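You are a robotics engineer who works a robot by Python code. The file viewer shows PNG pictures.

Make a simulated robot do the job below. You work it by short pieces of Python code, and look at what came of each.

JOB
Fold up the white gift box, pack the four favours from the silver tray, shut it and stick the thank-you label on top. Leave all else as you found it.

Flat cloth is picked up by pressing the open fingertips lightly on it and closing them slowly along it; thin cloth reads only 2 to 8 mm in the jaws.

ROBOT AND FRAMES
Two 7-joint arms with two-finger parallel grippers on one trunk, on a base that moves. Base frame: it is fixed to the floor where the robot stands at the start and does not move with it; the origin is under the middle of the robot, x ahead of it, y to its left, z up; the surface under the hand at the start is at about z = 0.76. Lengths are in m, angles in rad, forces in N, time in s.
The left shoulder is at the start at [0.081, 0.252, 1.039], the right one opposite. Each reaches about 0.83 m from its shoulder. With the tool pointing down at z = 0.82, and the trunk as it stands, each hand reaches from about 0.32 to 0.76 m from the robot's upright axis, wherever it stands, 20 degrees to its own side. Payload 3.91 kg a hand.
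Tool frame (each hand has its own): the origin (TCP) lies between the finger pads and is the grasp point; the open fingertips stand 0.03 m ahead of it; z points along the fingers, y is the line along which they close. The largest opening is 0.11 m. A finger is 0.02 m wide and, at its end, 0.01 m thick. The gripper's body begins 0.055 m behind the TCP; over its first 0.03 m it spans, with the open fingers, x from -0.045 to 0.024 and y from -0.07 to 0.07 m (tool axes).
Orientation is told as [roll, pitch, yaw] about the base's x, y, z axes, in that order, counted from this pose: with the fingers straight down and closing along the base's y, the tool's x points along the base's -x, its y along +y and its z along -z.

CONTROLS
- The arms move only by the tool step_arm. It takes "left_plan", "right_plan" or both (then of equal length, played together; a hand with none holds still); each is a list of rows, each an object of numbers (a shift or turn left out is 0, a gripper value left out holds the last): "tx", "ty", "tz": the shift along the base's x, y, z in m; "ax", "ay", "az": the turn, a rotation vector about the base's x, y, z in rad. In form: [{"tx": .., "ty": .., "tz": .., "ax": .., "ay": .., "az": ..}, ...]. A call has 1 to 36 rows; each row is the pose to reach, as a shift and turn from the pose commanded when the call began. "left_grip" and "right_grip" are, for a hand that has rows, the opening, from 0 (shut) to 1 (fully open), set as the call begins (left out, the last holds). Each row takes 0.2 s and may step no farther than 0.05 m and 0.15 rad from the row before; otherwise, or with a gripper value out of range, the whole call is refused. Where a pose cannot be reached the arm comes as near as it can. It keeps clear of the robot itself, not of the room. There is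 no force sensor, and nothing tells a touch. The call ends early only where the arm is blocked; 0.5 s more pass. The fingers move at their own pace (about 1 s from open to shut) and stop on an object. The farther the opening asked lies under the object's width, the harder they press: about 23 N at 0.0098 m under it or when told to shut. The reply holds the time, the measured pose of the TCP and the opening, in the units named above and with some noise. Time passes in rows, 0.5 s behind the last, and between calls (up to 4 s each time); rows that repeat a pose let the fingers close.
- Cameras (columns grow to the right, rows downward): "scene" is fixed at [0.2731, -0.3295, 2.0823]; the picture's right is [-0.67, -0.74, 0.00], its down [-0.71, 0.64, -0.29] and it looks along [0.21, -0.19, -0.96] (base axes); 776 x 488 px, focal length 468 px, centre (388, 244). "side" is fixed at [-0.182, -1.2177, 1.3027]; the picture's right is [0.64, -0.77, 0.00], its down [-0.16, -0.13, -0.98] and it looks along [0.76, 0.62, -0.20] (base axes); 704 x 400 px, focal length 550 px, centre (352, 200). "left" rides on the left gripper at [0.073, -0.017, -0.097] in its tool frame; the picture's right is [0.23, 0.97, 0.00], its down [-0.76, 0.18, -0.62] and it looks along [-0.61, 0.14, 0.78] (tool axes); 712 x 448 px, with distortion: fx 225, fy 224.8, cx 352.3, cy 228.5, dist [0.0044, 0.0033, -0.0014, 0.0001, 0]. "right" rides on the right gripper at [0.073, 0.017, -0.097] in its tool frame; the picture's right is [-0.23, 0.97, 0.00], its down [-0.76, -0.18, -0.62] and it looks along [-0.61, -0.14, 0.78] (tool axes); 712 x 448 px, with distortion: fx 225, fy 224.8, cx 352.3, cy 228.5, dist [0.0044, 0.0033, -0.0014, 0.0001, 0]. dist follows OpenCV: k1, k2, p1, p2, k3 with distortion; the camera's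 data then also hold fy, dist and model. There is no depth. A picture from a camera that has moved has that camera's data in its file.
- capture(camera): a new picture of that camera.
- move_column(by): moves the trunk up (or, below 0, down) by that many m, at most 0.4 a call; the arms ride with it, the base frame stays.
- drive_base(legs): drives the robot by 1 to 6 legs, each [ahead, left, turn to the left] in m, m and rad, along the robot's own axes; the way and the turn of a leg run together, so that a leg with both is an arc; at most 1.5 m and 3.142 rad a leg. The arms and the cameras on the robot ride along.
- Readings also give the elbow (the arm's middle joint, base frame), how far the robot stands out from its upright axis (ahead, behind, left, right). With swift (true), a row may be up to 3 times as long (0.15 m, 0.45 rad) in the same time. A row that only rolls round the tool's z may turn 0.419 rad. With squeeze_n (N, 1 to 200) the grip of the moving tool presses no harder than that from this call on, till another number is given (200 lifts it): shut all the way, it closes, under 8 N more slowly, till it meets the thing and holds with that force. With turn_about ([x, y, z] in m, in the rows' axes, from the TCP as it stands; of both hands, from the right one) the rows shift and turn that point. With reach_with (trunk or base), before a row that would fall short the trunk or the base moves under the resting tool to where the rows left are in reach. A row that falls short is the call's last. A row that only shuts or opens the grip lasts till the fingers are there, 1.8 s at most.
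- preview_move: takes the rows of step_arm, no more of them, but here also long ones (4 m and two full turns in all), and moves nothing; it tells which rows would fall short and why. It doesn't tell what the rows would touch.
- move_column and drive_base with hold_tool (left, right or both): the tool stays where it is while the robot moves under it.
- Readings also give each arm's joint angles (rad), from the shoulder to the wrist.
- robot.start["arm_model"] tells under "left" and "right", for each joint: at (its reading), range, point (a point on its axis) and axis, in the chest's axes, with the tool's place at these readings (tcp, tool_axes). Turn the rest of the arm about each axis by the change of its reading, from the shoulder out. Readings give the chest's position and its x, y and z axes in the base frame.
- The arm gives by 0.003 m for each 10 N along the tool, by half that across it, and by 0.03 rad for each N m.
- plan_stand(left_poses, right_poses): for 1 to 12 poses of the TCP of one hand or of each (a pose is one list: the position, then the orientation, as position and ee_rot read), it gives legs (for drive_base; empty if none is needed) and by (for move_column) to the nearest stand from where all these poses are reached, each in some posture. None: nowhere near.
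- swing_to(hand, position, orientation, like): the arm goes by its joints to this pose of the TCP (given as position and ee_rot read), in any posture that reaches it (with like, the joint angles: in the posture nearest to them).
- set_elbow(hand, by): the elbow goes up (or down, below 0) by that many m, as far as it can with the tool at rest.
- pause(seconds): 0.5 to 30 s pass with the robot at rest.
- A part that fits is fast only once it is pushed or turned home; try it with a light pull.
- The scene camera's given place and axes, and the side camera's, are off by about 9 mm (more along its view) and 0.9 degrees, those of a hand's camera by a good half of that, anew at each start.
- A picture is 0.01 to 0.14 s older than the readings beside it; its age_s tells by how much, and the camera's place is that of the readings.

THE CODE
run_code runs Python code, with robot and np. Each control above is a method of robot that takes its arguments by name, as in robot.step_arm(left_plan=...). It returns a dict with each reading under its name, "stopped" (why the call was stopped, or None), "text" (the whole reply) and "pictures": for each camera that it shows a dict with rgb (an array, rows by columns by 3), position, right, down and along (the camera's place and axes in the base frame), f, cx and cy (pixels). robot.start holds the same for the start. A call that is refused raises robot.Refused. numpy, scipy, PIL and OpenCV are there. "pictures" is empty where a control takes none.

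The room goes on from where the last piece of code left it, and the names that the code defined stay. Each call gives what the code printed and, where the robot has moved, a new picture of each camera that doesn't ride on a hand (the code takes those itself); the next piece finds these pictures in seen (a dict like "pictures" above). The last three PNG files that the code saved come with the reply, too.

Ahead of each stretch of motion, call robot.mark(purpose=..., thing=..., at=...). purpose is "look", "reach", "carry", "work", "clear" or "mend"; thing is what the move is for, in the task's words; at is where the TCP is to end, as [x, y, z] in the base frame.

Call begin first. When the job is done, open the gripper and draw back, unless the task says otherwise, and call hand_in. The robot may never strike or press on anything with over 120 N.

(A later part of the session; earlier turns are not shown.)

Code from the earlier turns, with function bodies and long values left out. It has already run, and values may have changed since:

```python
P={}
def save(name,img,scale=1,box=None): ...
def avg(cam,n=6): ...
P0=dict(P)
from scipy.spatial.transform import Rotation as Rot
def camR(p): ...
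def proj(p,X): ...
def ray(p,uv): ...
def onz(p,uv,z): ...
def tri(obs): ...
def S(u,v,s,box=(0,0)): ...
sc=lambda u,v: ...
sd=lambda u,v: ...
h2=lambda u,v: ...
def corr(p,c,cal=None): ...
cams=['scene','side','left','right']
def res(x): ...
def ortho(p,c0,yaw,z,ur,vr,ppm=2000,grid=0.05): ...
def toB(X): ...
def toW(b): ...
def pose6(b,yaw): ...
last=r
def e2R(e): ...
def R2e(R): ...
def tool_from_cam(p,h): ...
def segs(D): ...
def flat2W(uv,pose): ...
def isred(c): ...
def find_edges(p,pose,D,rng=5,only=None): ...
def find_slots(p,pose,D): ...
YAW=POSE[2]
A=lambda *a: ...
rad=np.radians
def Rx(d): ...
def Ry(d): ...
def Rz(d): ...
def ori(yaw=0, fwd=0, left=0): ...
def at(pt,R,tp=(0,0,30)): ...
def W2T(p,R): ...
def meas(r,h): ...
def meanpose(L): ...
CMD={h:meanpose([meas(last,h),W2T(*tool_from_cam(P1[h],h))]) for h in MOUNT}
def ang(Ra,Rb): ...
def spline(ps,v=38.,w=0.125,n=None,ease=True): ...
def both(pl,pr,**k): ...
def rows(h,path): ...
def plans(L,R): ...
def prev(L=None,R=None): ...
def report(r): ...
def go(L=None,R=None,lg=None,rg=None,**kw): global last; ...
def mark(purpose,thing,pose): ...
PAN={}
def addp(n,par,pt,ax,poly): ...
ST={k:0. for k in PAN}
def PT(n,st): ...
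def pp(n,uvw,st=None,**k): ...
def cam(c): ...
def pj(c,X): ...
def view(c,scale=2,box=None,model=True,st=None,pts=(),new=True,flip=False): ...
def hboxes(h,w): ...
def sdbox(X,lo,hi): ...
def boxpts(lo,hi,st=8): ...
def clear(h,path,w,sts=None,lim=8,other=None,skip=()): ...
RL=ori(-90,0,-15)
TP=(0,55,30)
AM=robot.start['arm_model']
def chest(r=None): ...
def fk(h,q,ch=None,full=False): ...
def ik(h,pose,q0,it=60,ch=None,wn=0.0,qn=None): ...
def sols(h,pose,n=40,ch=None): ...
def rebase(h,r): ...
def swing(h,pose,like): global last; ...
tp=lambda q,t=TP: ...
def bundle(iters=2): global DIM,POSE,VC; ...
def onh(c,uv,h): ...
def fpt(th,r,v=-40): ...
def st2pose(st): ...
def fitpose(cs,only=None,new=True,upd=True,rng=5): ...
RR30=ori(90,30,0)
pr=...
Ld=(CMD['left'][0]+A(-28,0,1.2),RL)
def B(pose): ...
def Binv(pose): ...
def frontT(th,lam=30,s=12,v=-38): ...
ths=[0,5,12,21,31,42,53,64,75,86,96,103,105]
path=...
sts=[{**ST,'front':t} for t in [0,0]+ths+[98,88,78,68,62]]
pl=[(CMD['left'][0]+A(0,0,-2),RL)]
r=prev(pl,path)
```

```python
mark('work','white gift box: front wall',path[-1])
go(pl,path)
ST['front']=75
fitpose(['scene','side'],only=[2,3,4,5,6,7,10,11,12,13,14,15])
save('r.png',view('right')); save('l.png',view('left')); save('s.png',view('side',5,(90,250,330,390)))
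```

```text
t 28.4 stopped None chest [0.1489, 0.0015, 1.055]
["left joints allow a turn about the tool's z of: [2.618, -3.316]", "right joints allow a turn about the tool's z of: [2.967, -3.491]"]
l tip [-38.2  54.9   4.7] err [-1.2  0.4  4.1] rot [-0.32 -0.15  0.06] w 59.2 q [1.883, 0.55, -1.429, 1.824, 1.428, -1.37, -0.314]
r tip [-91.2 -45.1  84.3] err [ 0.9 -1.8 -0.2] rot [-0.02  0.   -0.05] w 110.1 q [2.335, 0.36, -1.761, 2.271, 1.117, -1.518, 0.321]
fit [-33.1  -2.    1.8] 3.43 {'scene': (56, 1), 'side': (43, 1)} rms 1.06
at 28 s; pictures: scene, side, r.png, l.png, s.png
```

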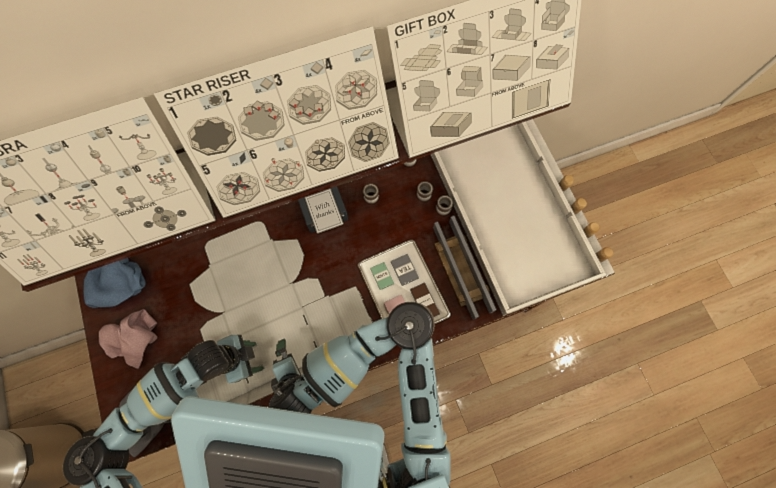

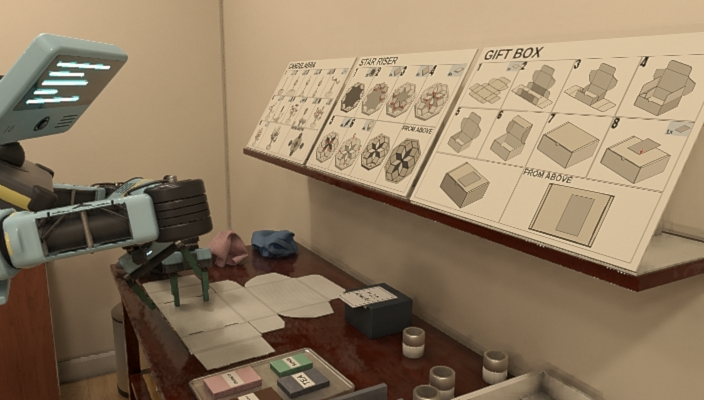

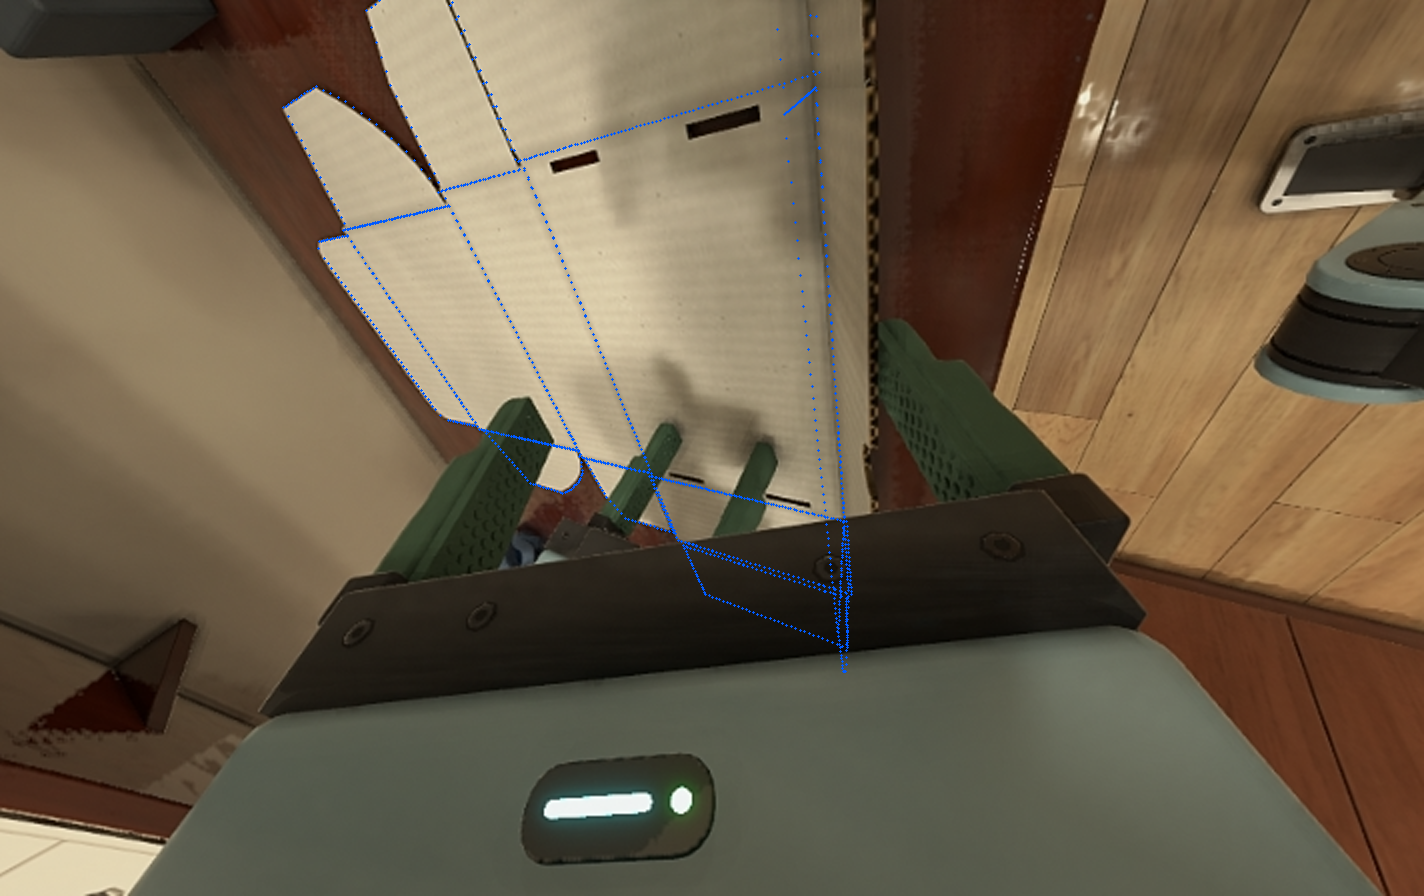

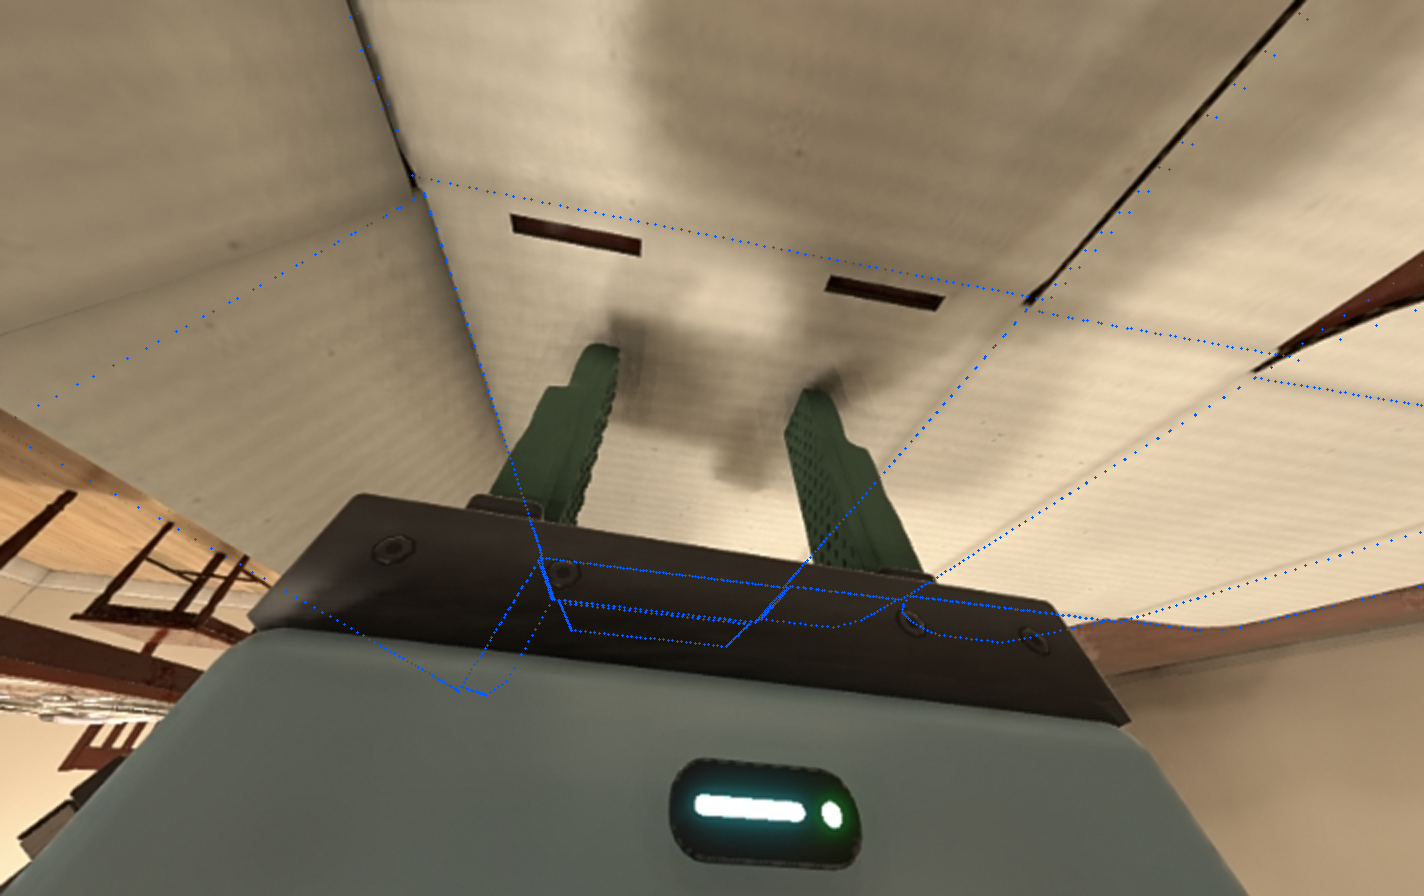

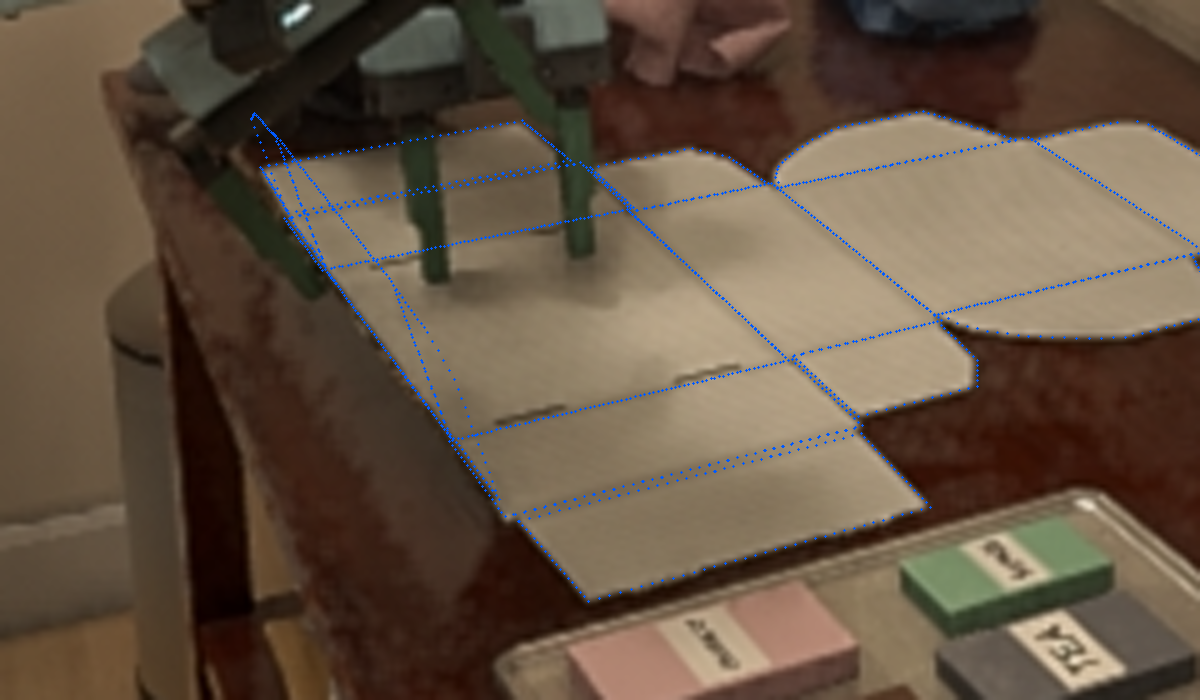

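```python
path=[frontT(t,s=14) for t in (52,41,32,28)]
go(None,path)
def fitang(c,n,uv,a,b,rng=(-20,200),st=None):
    best=None
    for t in np.arange(rng[0],rng[1],0.25):
        X=pp(n if isinstance(n,str) else n[1],[A(*a),A(*b)],{**(st or ST),(n if isinstance(n,str) else n[0]):t}); q=pj(c,np.linspace(X[0],X[1],200))
        d=np.linalg.norm(q-uv,axis=1).min()
        if best is None or d<best[1]: best=(t,d)
    return best
ST['front']=50
save('r.png',view('right')); save('l.png',view('left')); save('s.png',view('side',5,(90,250,330,390)))
```

```text
t 29.5 stopped None chest [0.1489, 0.0014, 1.0553]
["right joints allow a turn about the tool's z of: [2.967, -3.84]"]
l tip [-38.2  54.9   4.8] err [-1.2  0.4  4.2] rot [-0.32 -0.15  0.06] w 59.2 q [1.881, 0.55, -1.429, 1.824, 1.426, -1.37, -0.314]
r tip [-121.9  -46.6   51. ] err [-0.2 -1.1 -1. ] rot [-0.18 -0.02  0.12] w 110.1 q [2.279, 0.326, -1.834, 2.349, 1.016, -1.541, 0.44]
at 30 s; pictures: scene, side, r.png, l.png, s.png
```

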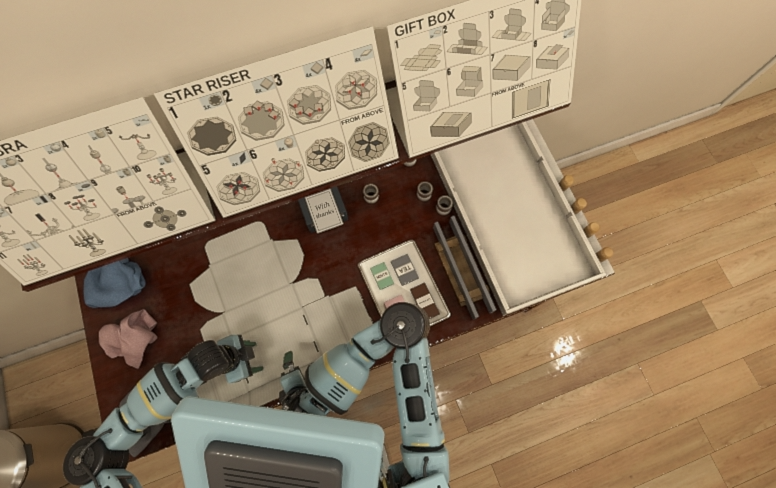

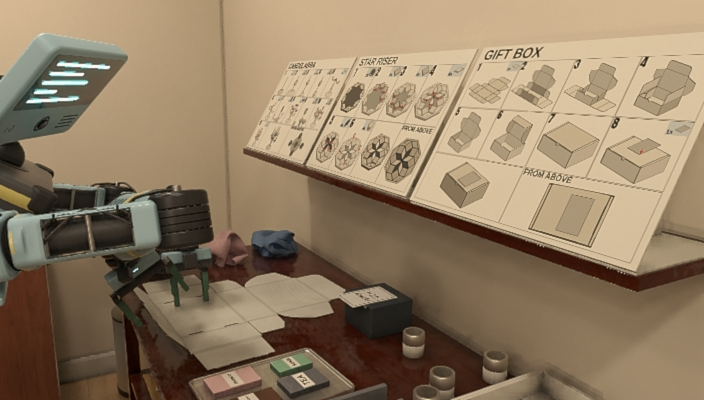

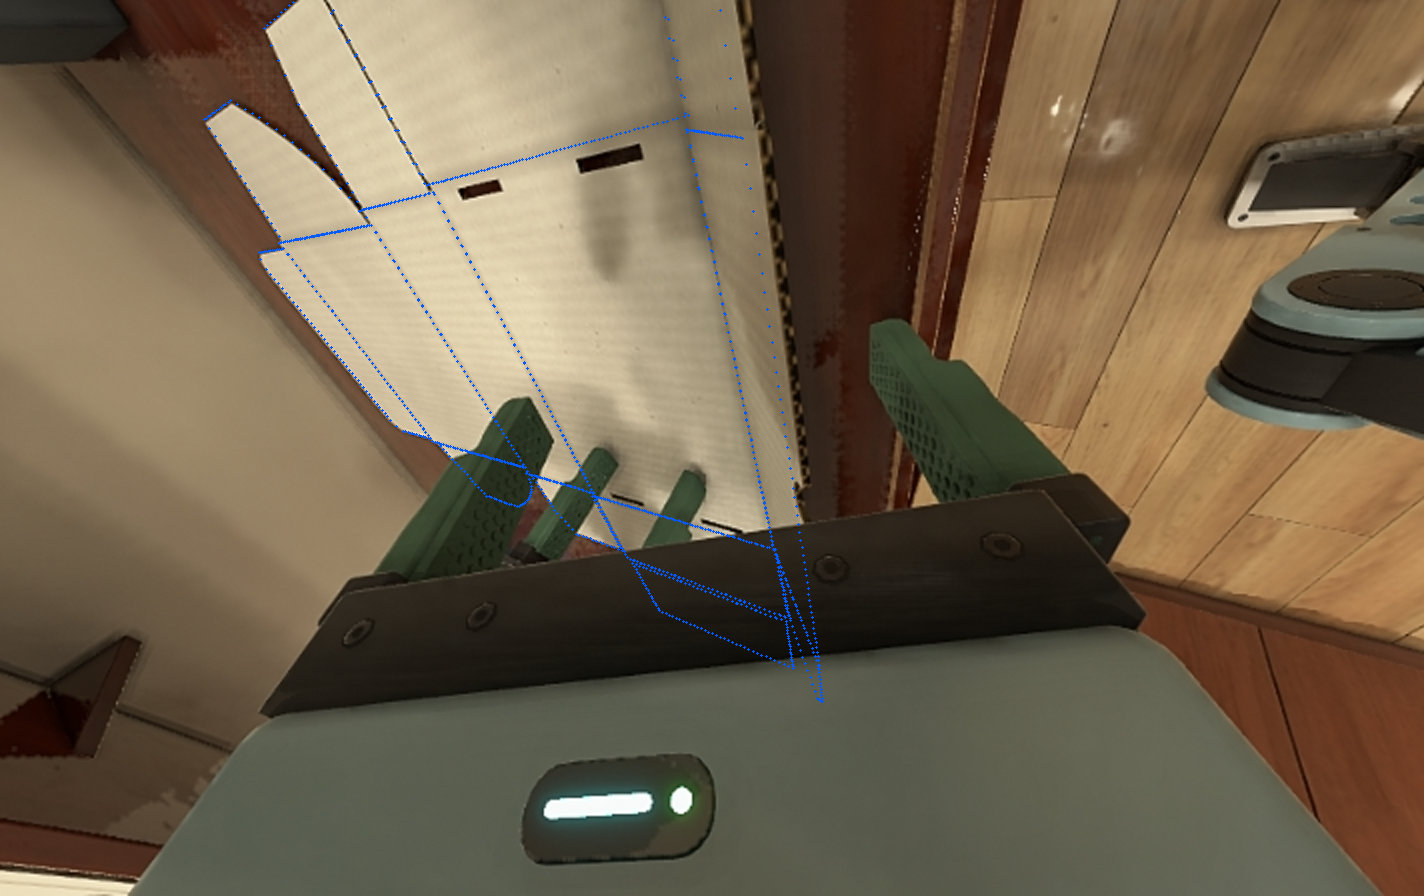

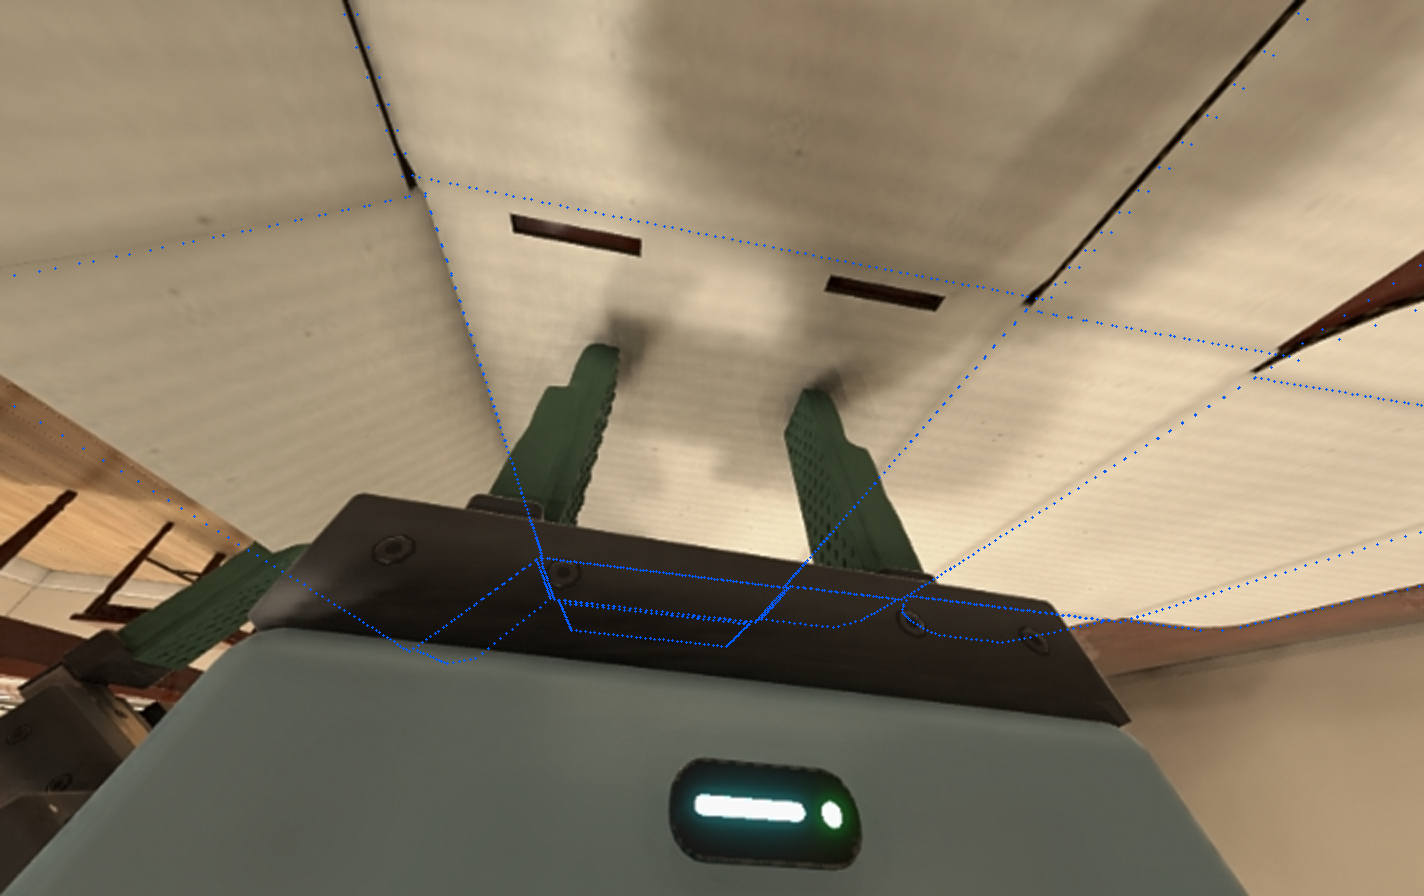

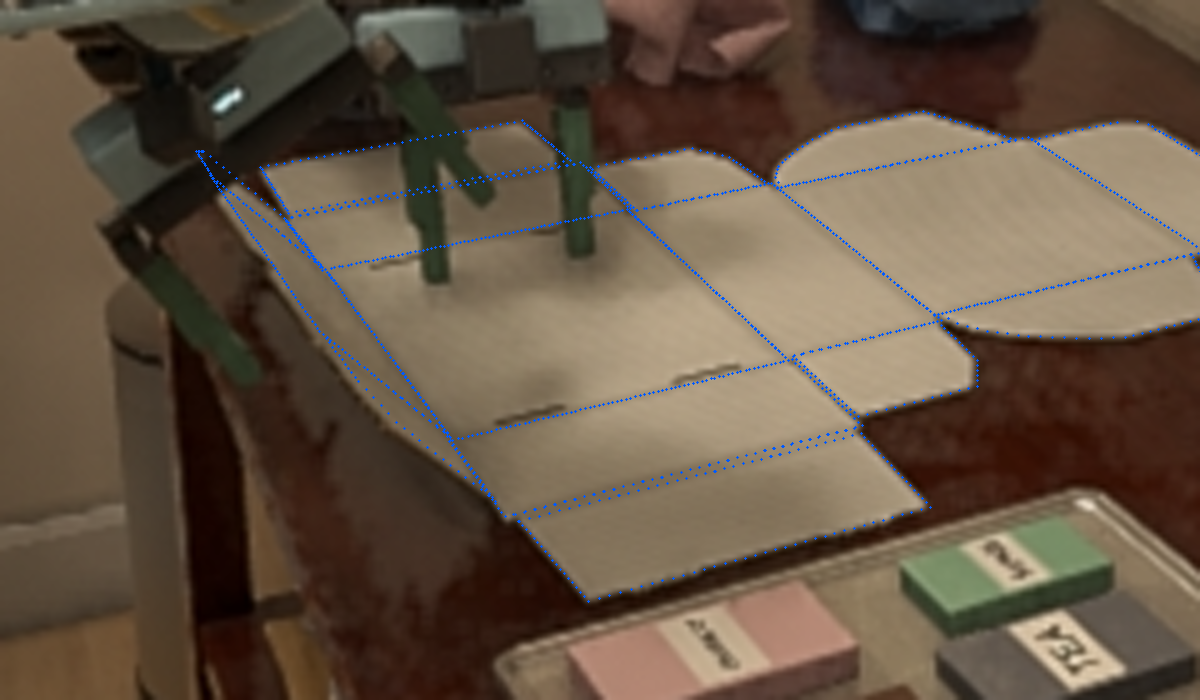

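```python
ST['front']=47
def Lpress(u,v,depth=4.3,R=None,tpt=(10,0,30)): return B(at((u,v,2.0-depth),RL if R is None else R,tpt))
Ln=Lpress(45,58)
l0=CMD['left']
pl=spline([l0,(l0[0]+A(4,0,11),l0[1]),(Ln[0]+A(-6,0,11),Ln[1]),Ln],n=6)
def frontT2(th,lam=30,r=64,v=-38):
    d=A(-np.cos(rad(th)),0,np.sin(rad(th))); n=A(-np.sin(rad(th)),0,-np.cos(rad(th))); H=A(-76.5,v,1)
    tpt=TP if th<=180-lam else (0,65,30)
    rr=r if th<=180-lam else r-10
    return B(at(H+rr*d+1.0*n,ori(90,lam,0),tpt))
ths=[60,76,92,108,123,137,147,150,150,140,125,110,96,84,72,62]
pr=[CMD['right']]*4+[frontT(36,s=14),frontT(46,s=14)]+[frontT2(t) for t in ths]
sts=[ST]*6+[{**ST,'front':t} for t in ths]
PL=pl+[Ln]*len(ths)
r=prev(pl,pr); clear('right',pr,110,sts,other=(PL,40)); clear('left',PL,40,sts)
```

```text
preview: every row is in reach
clear right {('tip+', 'front'): (0.3, 14)}
clear left {('tip+', 'base'): (-3.3, 21), ('tip+', 'table'): (-2.3, 21), ('tip-', 'base'): (-3.3, 21), ('tip-', 'table'): (-2.3, 21), ('tip+', 'back'): (1.5, 21)}
at 30 s; pictures: scene, side
```

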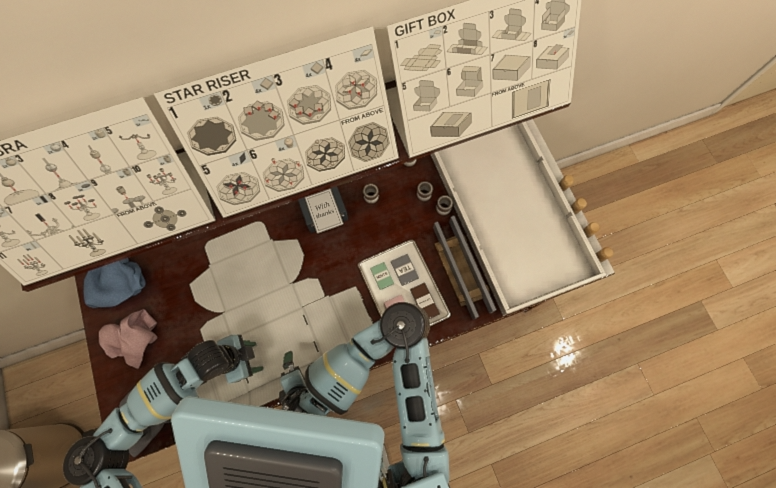

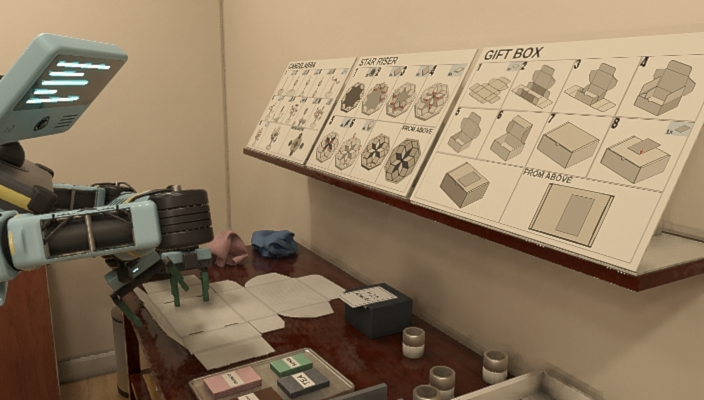

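```python
mark('work','white gift box: front wall',pr[13])
go(pl,pr[:14],lg=40)
ST['front']=150
save('l.png',view('left'))
go(None,pr[15:])
ST['front']=85
save('r.png',view('right')); save('s.png',view('side',5,(90,250,330,390)))
```

```text
t 32.8 stopped None chest [0.1475, -0.0005, 1.058]
["left joints allow a turn about the tool's z of: [2.618, -3.665]", "right joints allow a turn about the tool's z of: [3.491, -3.316]"]
l tip [ 9.9 49.1  5.1] err [0.9 0.2 4.8] rot [-0.26 -0.15  0.15] w 39.6 q [1.881, 0.473, -1.412, 1.623, 1.433, -1.368, -0.38]
r tip [ -7.9 -38.   67.9] err [-2.7  0.3  6.7] rot [-0.15  0.77  0.29] w 109.8 q [2.286, 0.356, -1.801, 1.979, 1.098, -1.361, 0.07]
t 35.3 stopped None chest [0.1503, -0.0002, 1.0554]
["right joints allow a turn about the tool's z of: [2.967, -3.491]"]
l tip [ 9.8 49.1  5.1] err [0.8 0.2 4.8] rot [-0.25 -0.04  0.13] w 39.6 q [1.888, 0.475, -1.408, 1.628, 1.436, -1.374, -0.375]
r tip [-90.8 -44.6  84.6] err [-0.4 -1.1  0. ] rot [-0.06 -0.16  0.07] w 109.9 q [2.34, 0.363, -1.772, 2.271, 1.114, -1.504, 0.314]
at 35 s; pictures: scene, side, l.png, r.png, s.png
```

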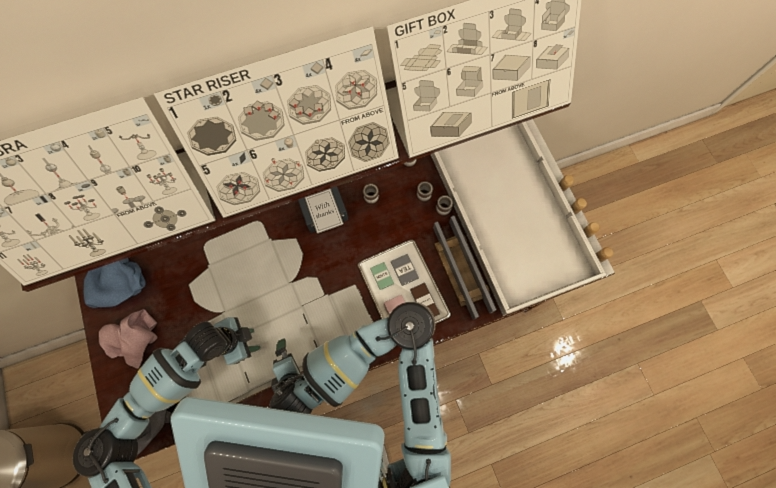

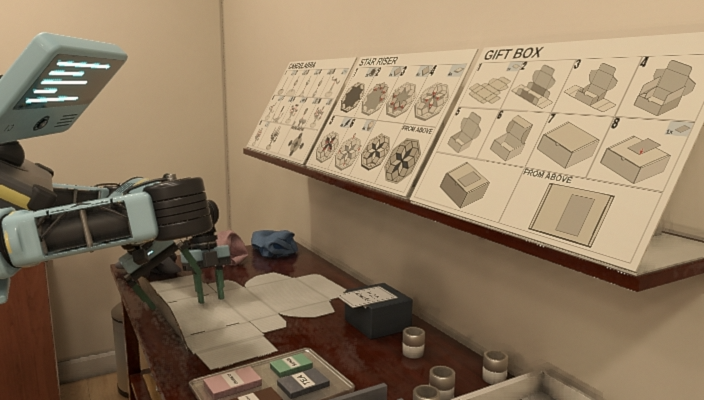

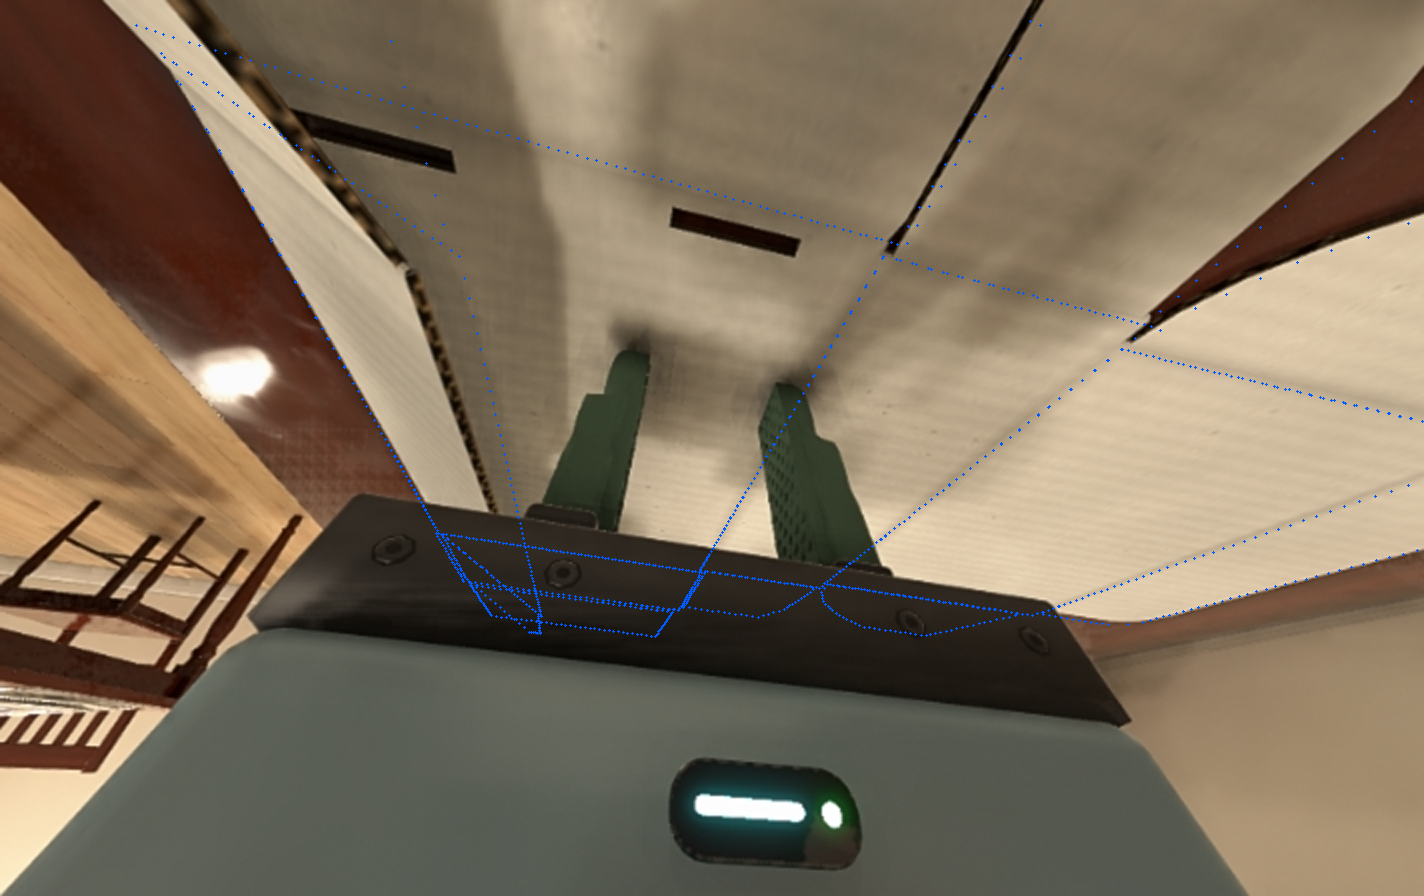

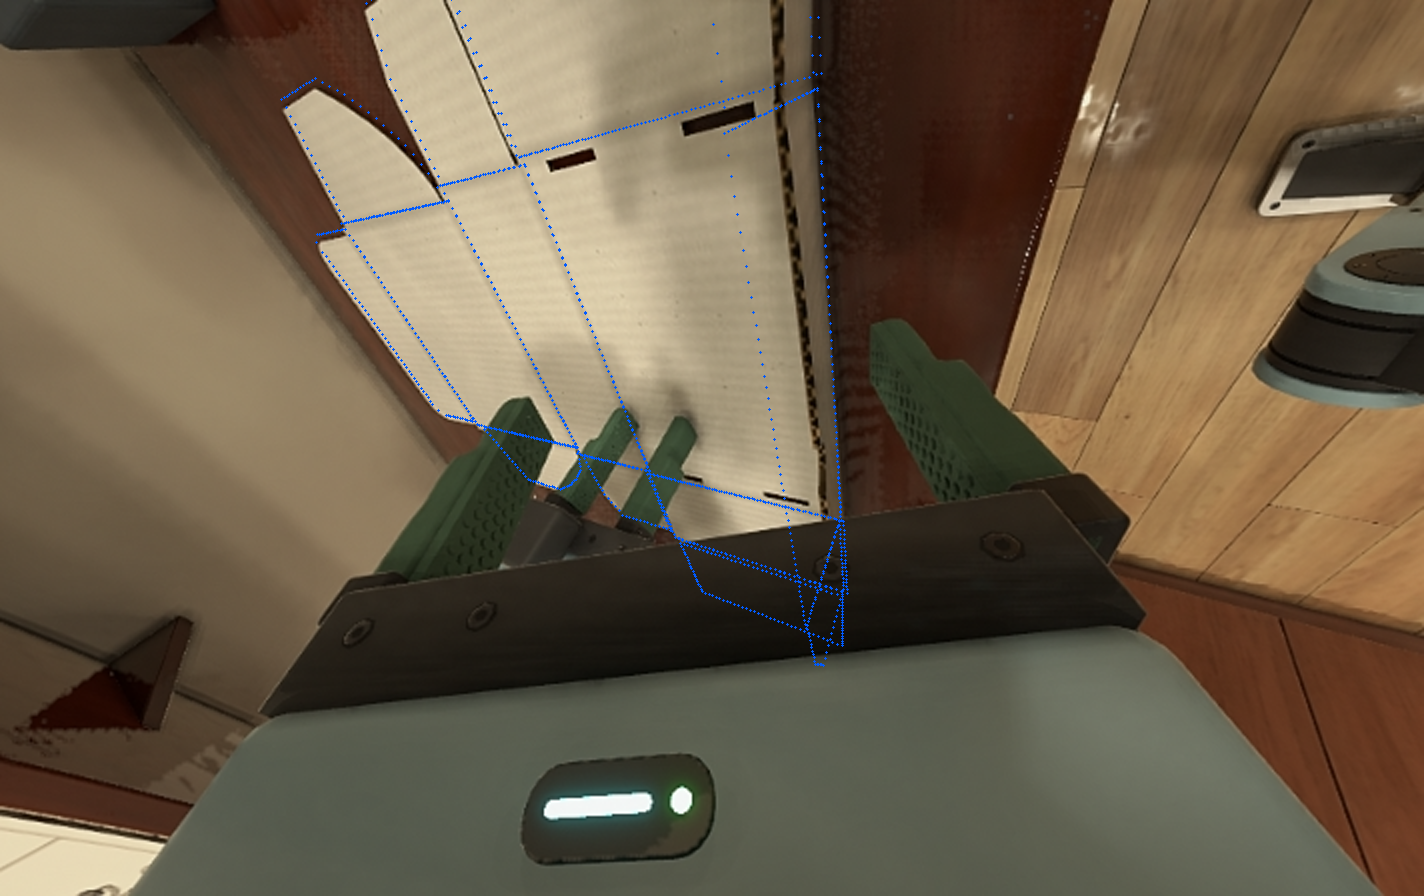

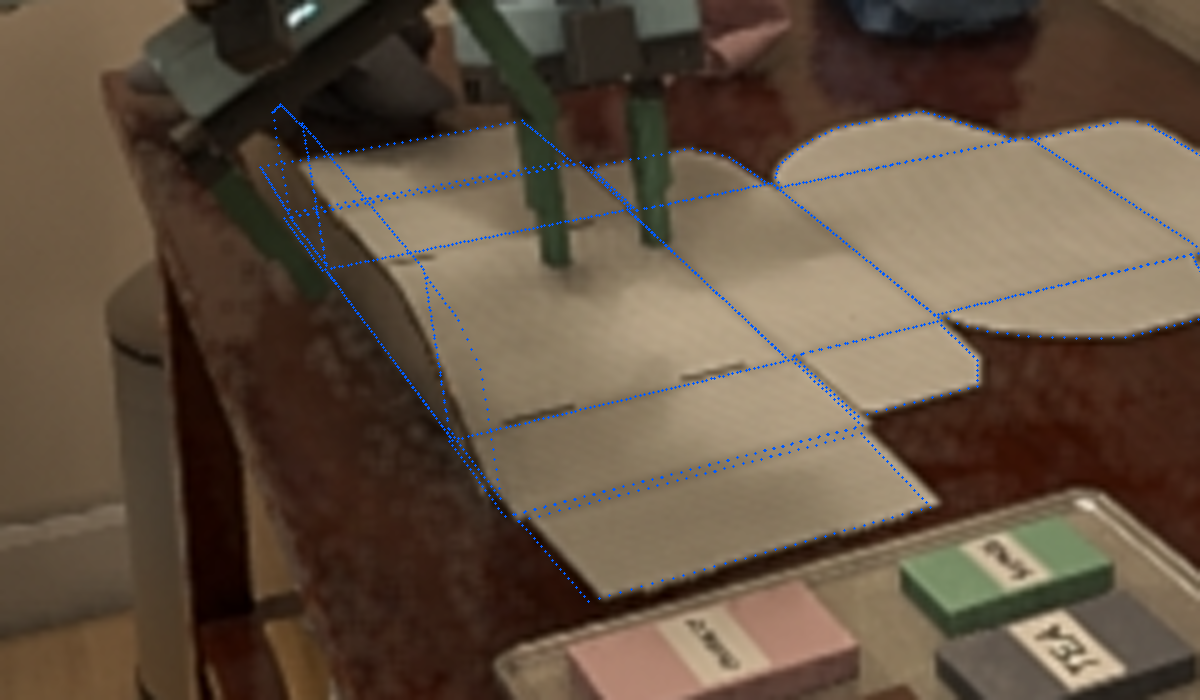

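```python
Pl150=P['left']
FLAT=[2,3,4,5,6,7,10,11,12,13,14,15]
fitpose(['scene','side'],only=FLAT); fitpose(['scene','side','left','right'],only=FLAT)
print('max',fitang(corr(Pl150,'left'),'front',h2(408,268),(-154.4,104.9,0),(-154.4,105,0)))
print('rest',fitang('right','front',h2(795,250),(-154.4,-105,-.8),(-154.4,105,-.8)),fitang('right','front',h2(822,490),(-154.4,-105,-.8),(-154.4,105,-.8)))
ST['front']=76
save('l.png',view('left',new=False))
```

```text
fit [-31.9  -3.5   1.8] 4.33 {'scene': (49, 2), 'side': (39, 1)} rms 0.77
fit [-32.   -3.5   1.8] 4.4 {'scene': (49, 2), 'side': (39, 1), 'left': (5, 2), 'right': (23, 1)} rms 0.66
max (np.float64(144.5), np.float64(5.112864601619289))
rest (np.float64(74.5), np.float64(0.8851450650684911)) (np.float64(74.5), np.float64(0.3838443232089424))
at 35 s; pictures: l.png
```

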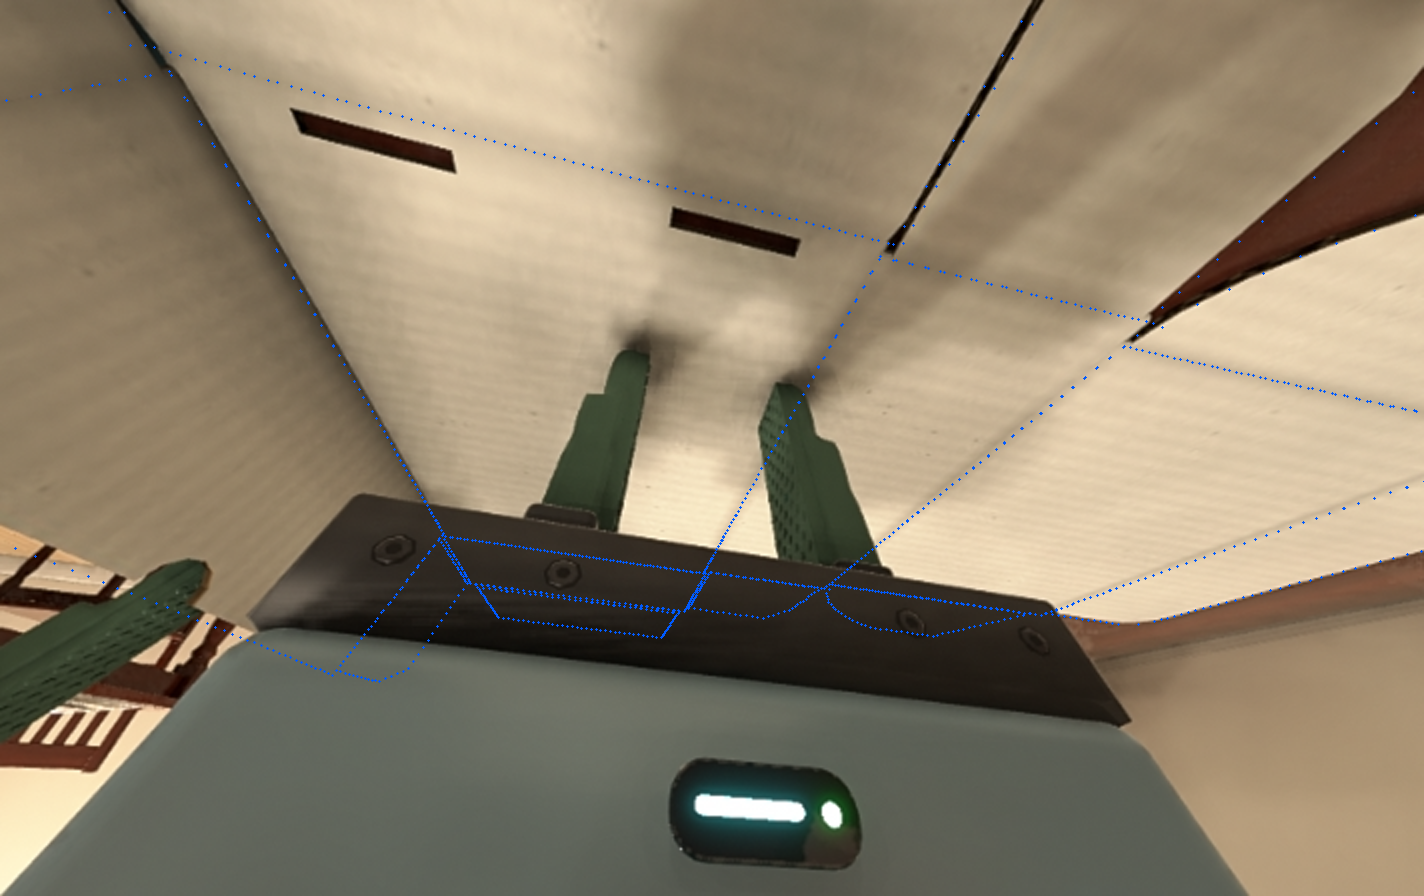

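```python
ST['front']=74.5; ST['pitch']=0.; ST['roll']=0.; ST['dh']=1.0
def PT(n,st):
    par,pt,ax,_=PAN[n]
    if par is None:
        Rp=Ry(st.get('pitch',0))@Rx(st.get('roll',0)); f=A(-76.5,0,0); Rw=Rz(st['dyaw'])   # pitch>0: rear goes down, about the front crease
        return Rw@Rp,Rw@(f-Rp@f)+A(st['du'],st['dv'],st['dh'])
    Rp,tp_=PT(par,st); R=Rot.from_rotvec(ax*rad(st[n])).as_matrix(); return Rp@R,Rp@(pt-R@pt)+tp_
def st2pose(st): 
    w=toW(A(st['du'],st['dv'],1.8)/1000); return np.array([w[0],w[1],YAW+rad(st['dyaw']),w[2]])
def hboxes(h,w):
    y=w/2; cy=17 if h=='right' else -17; Bx={}
    for s,k in((1,'+'),(-1,'-')):
        Bx['tip'+k]=((-10.5,min(s*y,s*(y+10)),2),(10.5,max(s*y,s*(y+10)),30))
        Bx['fin'+k]=((-12,min(s*y,s*(y+16)),-60),(12,max(s*y,s*(y+16)),2))
    Bx['body']=((-24,-62,-110),(24,62,-55)); Bx['block']=((-45,-20,-95),(-24,20,-55)); Bx['cam']=((58,cy-20,-128),(100,cy+20,-86)); Bx['neck']=((-38,-38,-150),(38,38,-110)); Bx['wrist']=((-48,-48,-238),(48,48,-150))
    return Bx
def on(n,pose,st):
    R,t=PT(n,st); return (R@pose[0]+t,R@pose[1])
def frame(z,x):
    z=np.array(z,float); z/=np.linalg.norm(z); x=np.array(x,float); x-=z*(x@z); x/=np.linalg.norm(x); return np.c_[x,np.cross(z,x),z]
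def eargrip(al,r,v):
    a=rad(al); return at((76.5+r,-v,0),frame((-np.sin(a),np.cos(a),0),(np.cos(a),np.sin(a),0)))
def track(h,path,q0=None,show=True):
    # follow a path with least joint motion and a pull away from the limits
    lo,hi=np.array(AM[h]['range']).T; q=np.array(q0 if q0 is not None else last[h+'_joint angles'],float); out=[]
    for pose in path:
        for k in range(3):
            m=np.minimum(q-lo,hi-q); q2=q+0.08*np.sign((lo+hi)/2-q)*np.clip(1-m/0.6,0,1)
            q,e=ik(h,pose,q2)
        pts=fk(h,q,full=True)[1]; out.append(q)
        if show: print(np.round(q,2),'err %.1f'%(e*1000),'wrist',np.round(pts[5]),'elbow',np.round(pts[3]))
    return out
S0={**ST,'du':-80,'dv':0,'dyaw':0}
G=eargrip(30,50,138)
for th,ep in [(100,0),(130,0),(140,0),(140,-6),(143,-8)]:
    st={**S0,'back':th,'eBR':ep}; print(th,ep,end=' '); clear('right',[on('eBR',G,st)],2,st,lim=20,skip=['eBR'])
sts=[{**S0,'pitch':-19,'back':-12,'eBR':20},{**S0,'pitch':-10,'back':15,'eBR':12},{**S0,'back':45,'eBR':5},{**S0,'back':70},{**S0,'back':95},{**S0,'back':120,'eBR':-3},{**S0,'back':141,'eBR':-7}]
pa=[on('eBR',G,s) for s in sts]
for s in sols('right',pa[0],40)[:6]: print(s)
clear('right',pa,2,sts,lim=20,skip=['eBR'])
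Qs={c:corr(P0[c],c) for c in cams}
print('pink top',toB(tri([(Qs['left'],h2(783,502)),(Qs['right'],h2(1377,462))])[0])*1000)
```

```text
100 0 clear right {}
130 0 clear right {('body', 'inR'): (15.2, 0), ('body', 'table'): (16.1, 0)}
140 0 clear right {('tip-', 'outR'): (17.9, 0), ('tip-', 'table'): (18.9, 0), ('body', 'inR'): (0.4, 0), ('body', 'table'): (-0.4, 0), ('block', 'inR'): (19.1, 0)}
140 -6 clear right {('body', 'inR'): (8.4, 0), ('body', 'table'): (9.4, 0)}
143 -8 clear right {('body', 'inR'): (7.5, 0), ('body', 'table'): (8.3, 0)}
(0.34, array([ 1.91,  0.48, -1.53,  0.81, -0.51,  1.67, -0.19]), array([-156., -384.,  210.]))
(0.26, array([ 1.78,  0.46, -1.2 ,  0.81, -0.76,  1.74, -0.09]), array([-162., -378.,  183.]))
(0.25, array([ 1.76,  0.45, -1.14,  0.81, -0.81,  1.76, -0.07]), array([-163., -376.,  178.]))
(0.22, array([ 1.72,  0.43, -1.03,  0.81, -0.9 ,  1.79, -0.04]), array([-165., -372.,  168.]))
(0.12, array([ 2.22,  0.35, -2.45,  0.81,  0.25,  1.63, -0.52]), array([-136., -353.,  283.]))
(0.03, array([ 1.58,  0.29, -0.5 ,  0.81, -1.33,  1.98,  0.05]), array([-170., -338.,  132.]))
clear right {('body', 'table'): (9.5, 6), ('body', 'inR'): (8.7, 6)}
pink top [ 48.6266 367.3122   2.9526]
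at 35 s; pictures: none, as the robot has not moved
```

```python
dense=spline(pa,w=0.3,v=80,ease=False)
qa=track('right',[pa[0]]+dense,[1.91,0.48,-1.53,0.81,-0.51,1.67,-0.19])
print()
qb=track('right',[pa[0]]+dense,[1.91,0.48,-1.53,0.81,2.63,-1.67,2.95])
```

```text
[ 1.91  0.48 -1.54  0.81 -0.5   1.67 -0.19] err 0.0 wrist [ 138. -315.  146.] elbow [-156. -384.  211.]
[ 1.9   0.51 -1.52  0.87 -0.51  1.61 -0.32] err 0.0 wrist [ 131. -319.  144.] elbow [-161. -394.  209.]
[ 1.88  0.55 -1.5   0.92 -0.53  1.56 -0.44] err 0.0 wrist [ 123. -322.  140.] elbow [-167. -404.  205.]
[ 1.86  0.58 -1.48  0.98 -0.55  1.5  -0.57] err 0.0 wrist [ 115. -325.  135.] elbow [-173. -412.  201.]
[ 1.83  0.61 -1.46  1.03 -0.58  1.45 -0.7 ] err 0.0 wrist [ 106. -326.  130.] elbow [-180. -421.  196.]
[ 1.81  0.64 -1.44  1.1  -0.61  1.39 -0.82] err 0.0 wrist [  96. -328.  128.] elbow [-187. -431.  192.]
[ 1.8   0.69 -1.42  1.19 -0.65  1.33 -0.91] err 0.0 wrist [  84. -328.  135.] elbow [-196. -444.  193.]
[ 1.79  0.74 -1.4   1.29 -0.68  1.26 -0.99] err 0.0 wrist [  70. -328.  144.] elbow [-206. -457.  195.]
[ 1.78  0.79 -1.38  1.38 -0.72  1.19 -1.08] err 0.0 wrist [  54. -328.  151.] elbow [-217. -470.  195.]
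[ 1.76  0.84 -1.36  1.49 -0.77  1.09 -1.15] err 0.0 wrist [  34. -329.  156.] elbow [-230. -484.  196.]
[ 1.73  0.9  -1.35  1.61 -0.83  0.98 -1.22] err 0.0 wrist [  11. -329.  160.] elbow [-245. -497.  197.]
[ 1.71  0.95 -1.33  1.71 -0.88  0.88 -1.29] err 0.0 wrist [ -12. -329.  161.] elbow [-259. -509.  197.]
[ 1.67  1.   -1.32  1.79 -0.93  0.79 -1.37] err 0.0 wrist [ -31. -328.  159.] elbow [-272. -518.  196.]
[ 1.64  1.03 -1.3   1.86 -0.98  0.71 -1.47] err 0.0 wrist [ -50. -328.  155.] elbow [-284. -525.  195.]
[ 1.59  1.06 -1.29  1.92 -1.02  0.63 -1.57] err 0.0 wrist [ -67. -328.  148.] elbow [-295. -531.  192.]
[ 1.55  1.09 -1.28  1.97 -1.06  0.55 -1.68] err 0.0 wrist [ -83. -328.  141.] elbow [-306. -536.  189.]
[ 1.5   1.11 -1.26  2.01 -1.1   0.48 -1.8 ] err 0.0 wrist [ -98. -327.  133.] elbow [-315. -540.  186.]
[ 1.44  1.13 -1.24  2.04 -1.12  0.41 -1.94] err 0.0 wrist [-111. -327.  123.] elbow [-324. -542.  181.]

[ 1.9   0.48 -1.51  0.82  2.63 -1.67  2.96] err 0.0 wrist [ 138. -315.  146.] elbow [-157. -384.  209.]
[ 1.88  0.51 -1.47  0.87  2.59 -1.62  2.84] err 0.0 wrist [ 131. -319.  144.] elbow [-162. -393.  204.]
[ 1.85  0.55 -1.43  0.93  2.56 -1.57  2.72] err 0.0 wrist [ 123. -322.  140.] elbow [-169. -403.  198.]
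[ 1.81  0.57 -1.39  0.98  2.52 -1.52  2.6 ] err 0.0 wrist [ 115. -324.  135.] elbow [-176. -411.  191.]
[ 1.78  0.6  -1.34  1.03  2.47 -1.48  2.49] err 0.0 wrist [ 106. -326.  130.] elbow [-183. -419.  183.]
[ 1.74  0.63 -1.29  1.1   2.43 -1.43  2.38] err 0.0 wrist [  96. -328.  128.] elbow [-192. -428.  176.]
[ 1.71  0.67 -1.26  1.19  2.38 -1.37  2.29] err 0.0 wrist [  84. -328.  135.] elbow [-201. -440.  174.]
[ 1.69  0.72 -1.22  1.29  2.33 -1.31  2.21] err 0.0 wrist [  70. -328.  144.] elbow [-211. -453.  173.]
[ 1.66  0.76 -1.19  1.38  2.29 -1.25  2.13] err 0.0 wrist [  54. -328.  151.] elbow [-222. -465.  172.]
[ 1.64  0.82 -1.17  1.49  2.25 -1.16  2.06] err 0.0 wrist [  34. -329.  156.] elbow [-236. -478.  172.]
[ 1.6   0.87 -1.15  1.61  2.19 -1.06  2.  ] err 0.0 wrist [  11. -329.  160.] elbow [-251. -492.  172.]
[ 1.56  0.92 -1.14  1.71  2.14 -0.96  1.93] err 0.0 wrist [ -12. -329.  161.] elbow [-266. -504.  172.]
[ 1.53  0.97 -1.12  1.79  2.09 -0.87  1.84] err 0.0 wrist [ -32. -328.  159.] elbow [-279. -513.  171.]
[ 1.48  1.   -1.1   1.86  2.05 -0.79  1.75] err 0.0 wrist [ -50. -328.  155.] elbow [-291. -520.  169.]
[ 1.43  1.03 -1.09  1.92  2.01 -0.7   1.64] err 0.0 wrist [ -67. -328.  148.] elbow [-303. -526.  167.]
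[ 1.38  1.06 -1.07  1.97  1.97 -0.63  1.53] err 0.0 wrist [ -83. -328.  141.] elbow [-314. -531.  165.]
[ 1.34  1.08 -1.06  2.01  1.93 -0.56  1.41] err 0.0 wrist [ -98. -327.  133.] elbow [-324. -535.  163.]
[ 1.28  1.09 -1.04  2.04  1.9  -0.48  1.27] err 0.0 wrist [-111. -327.  123.] elbow [-333. -538.  159.]
at 35 s; pictures: none, as the robot has not moved
```

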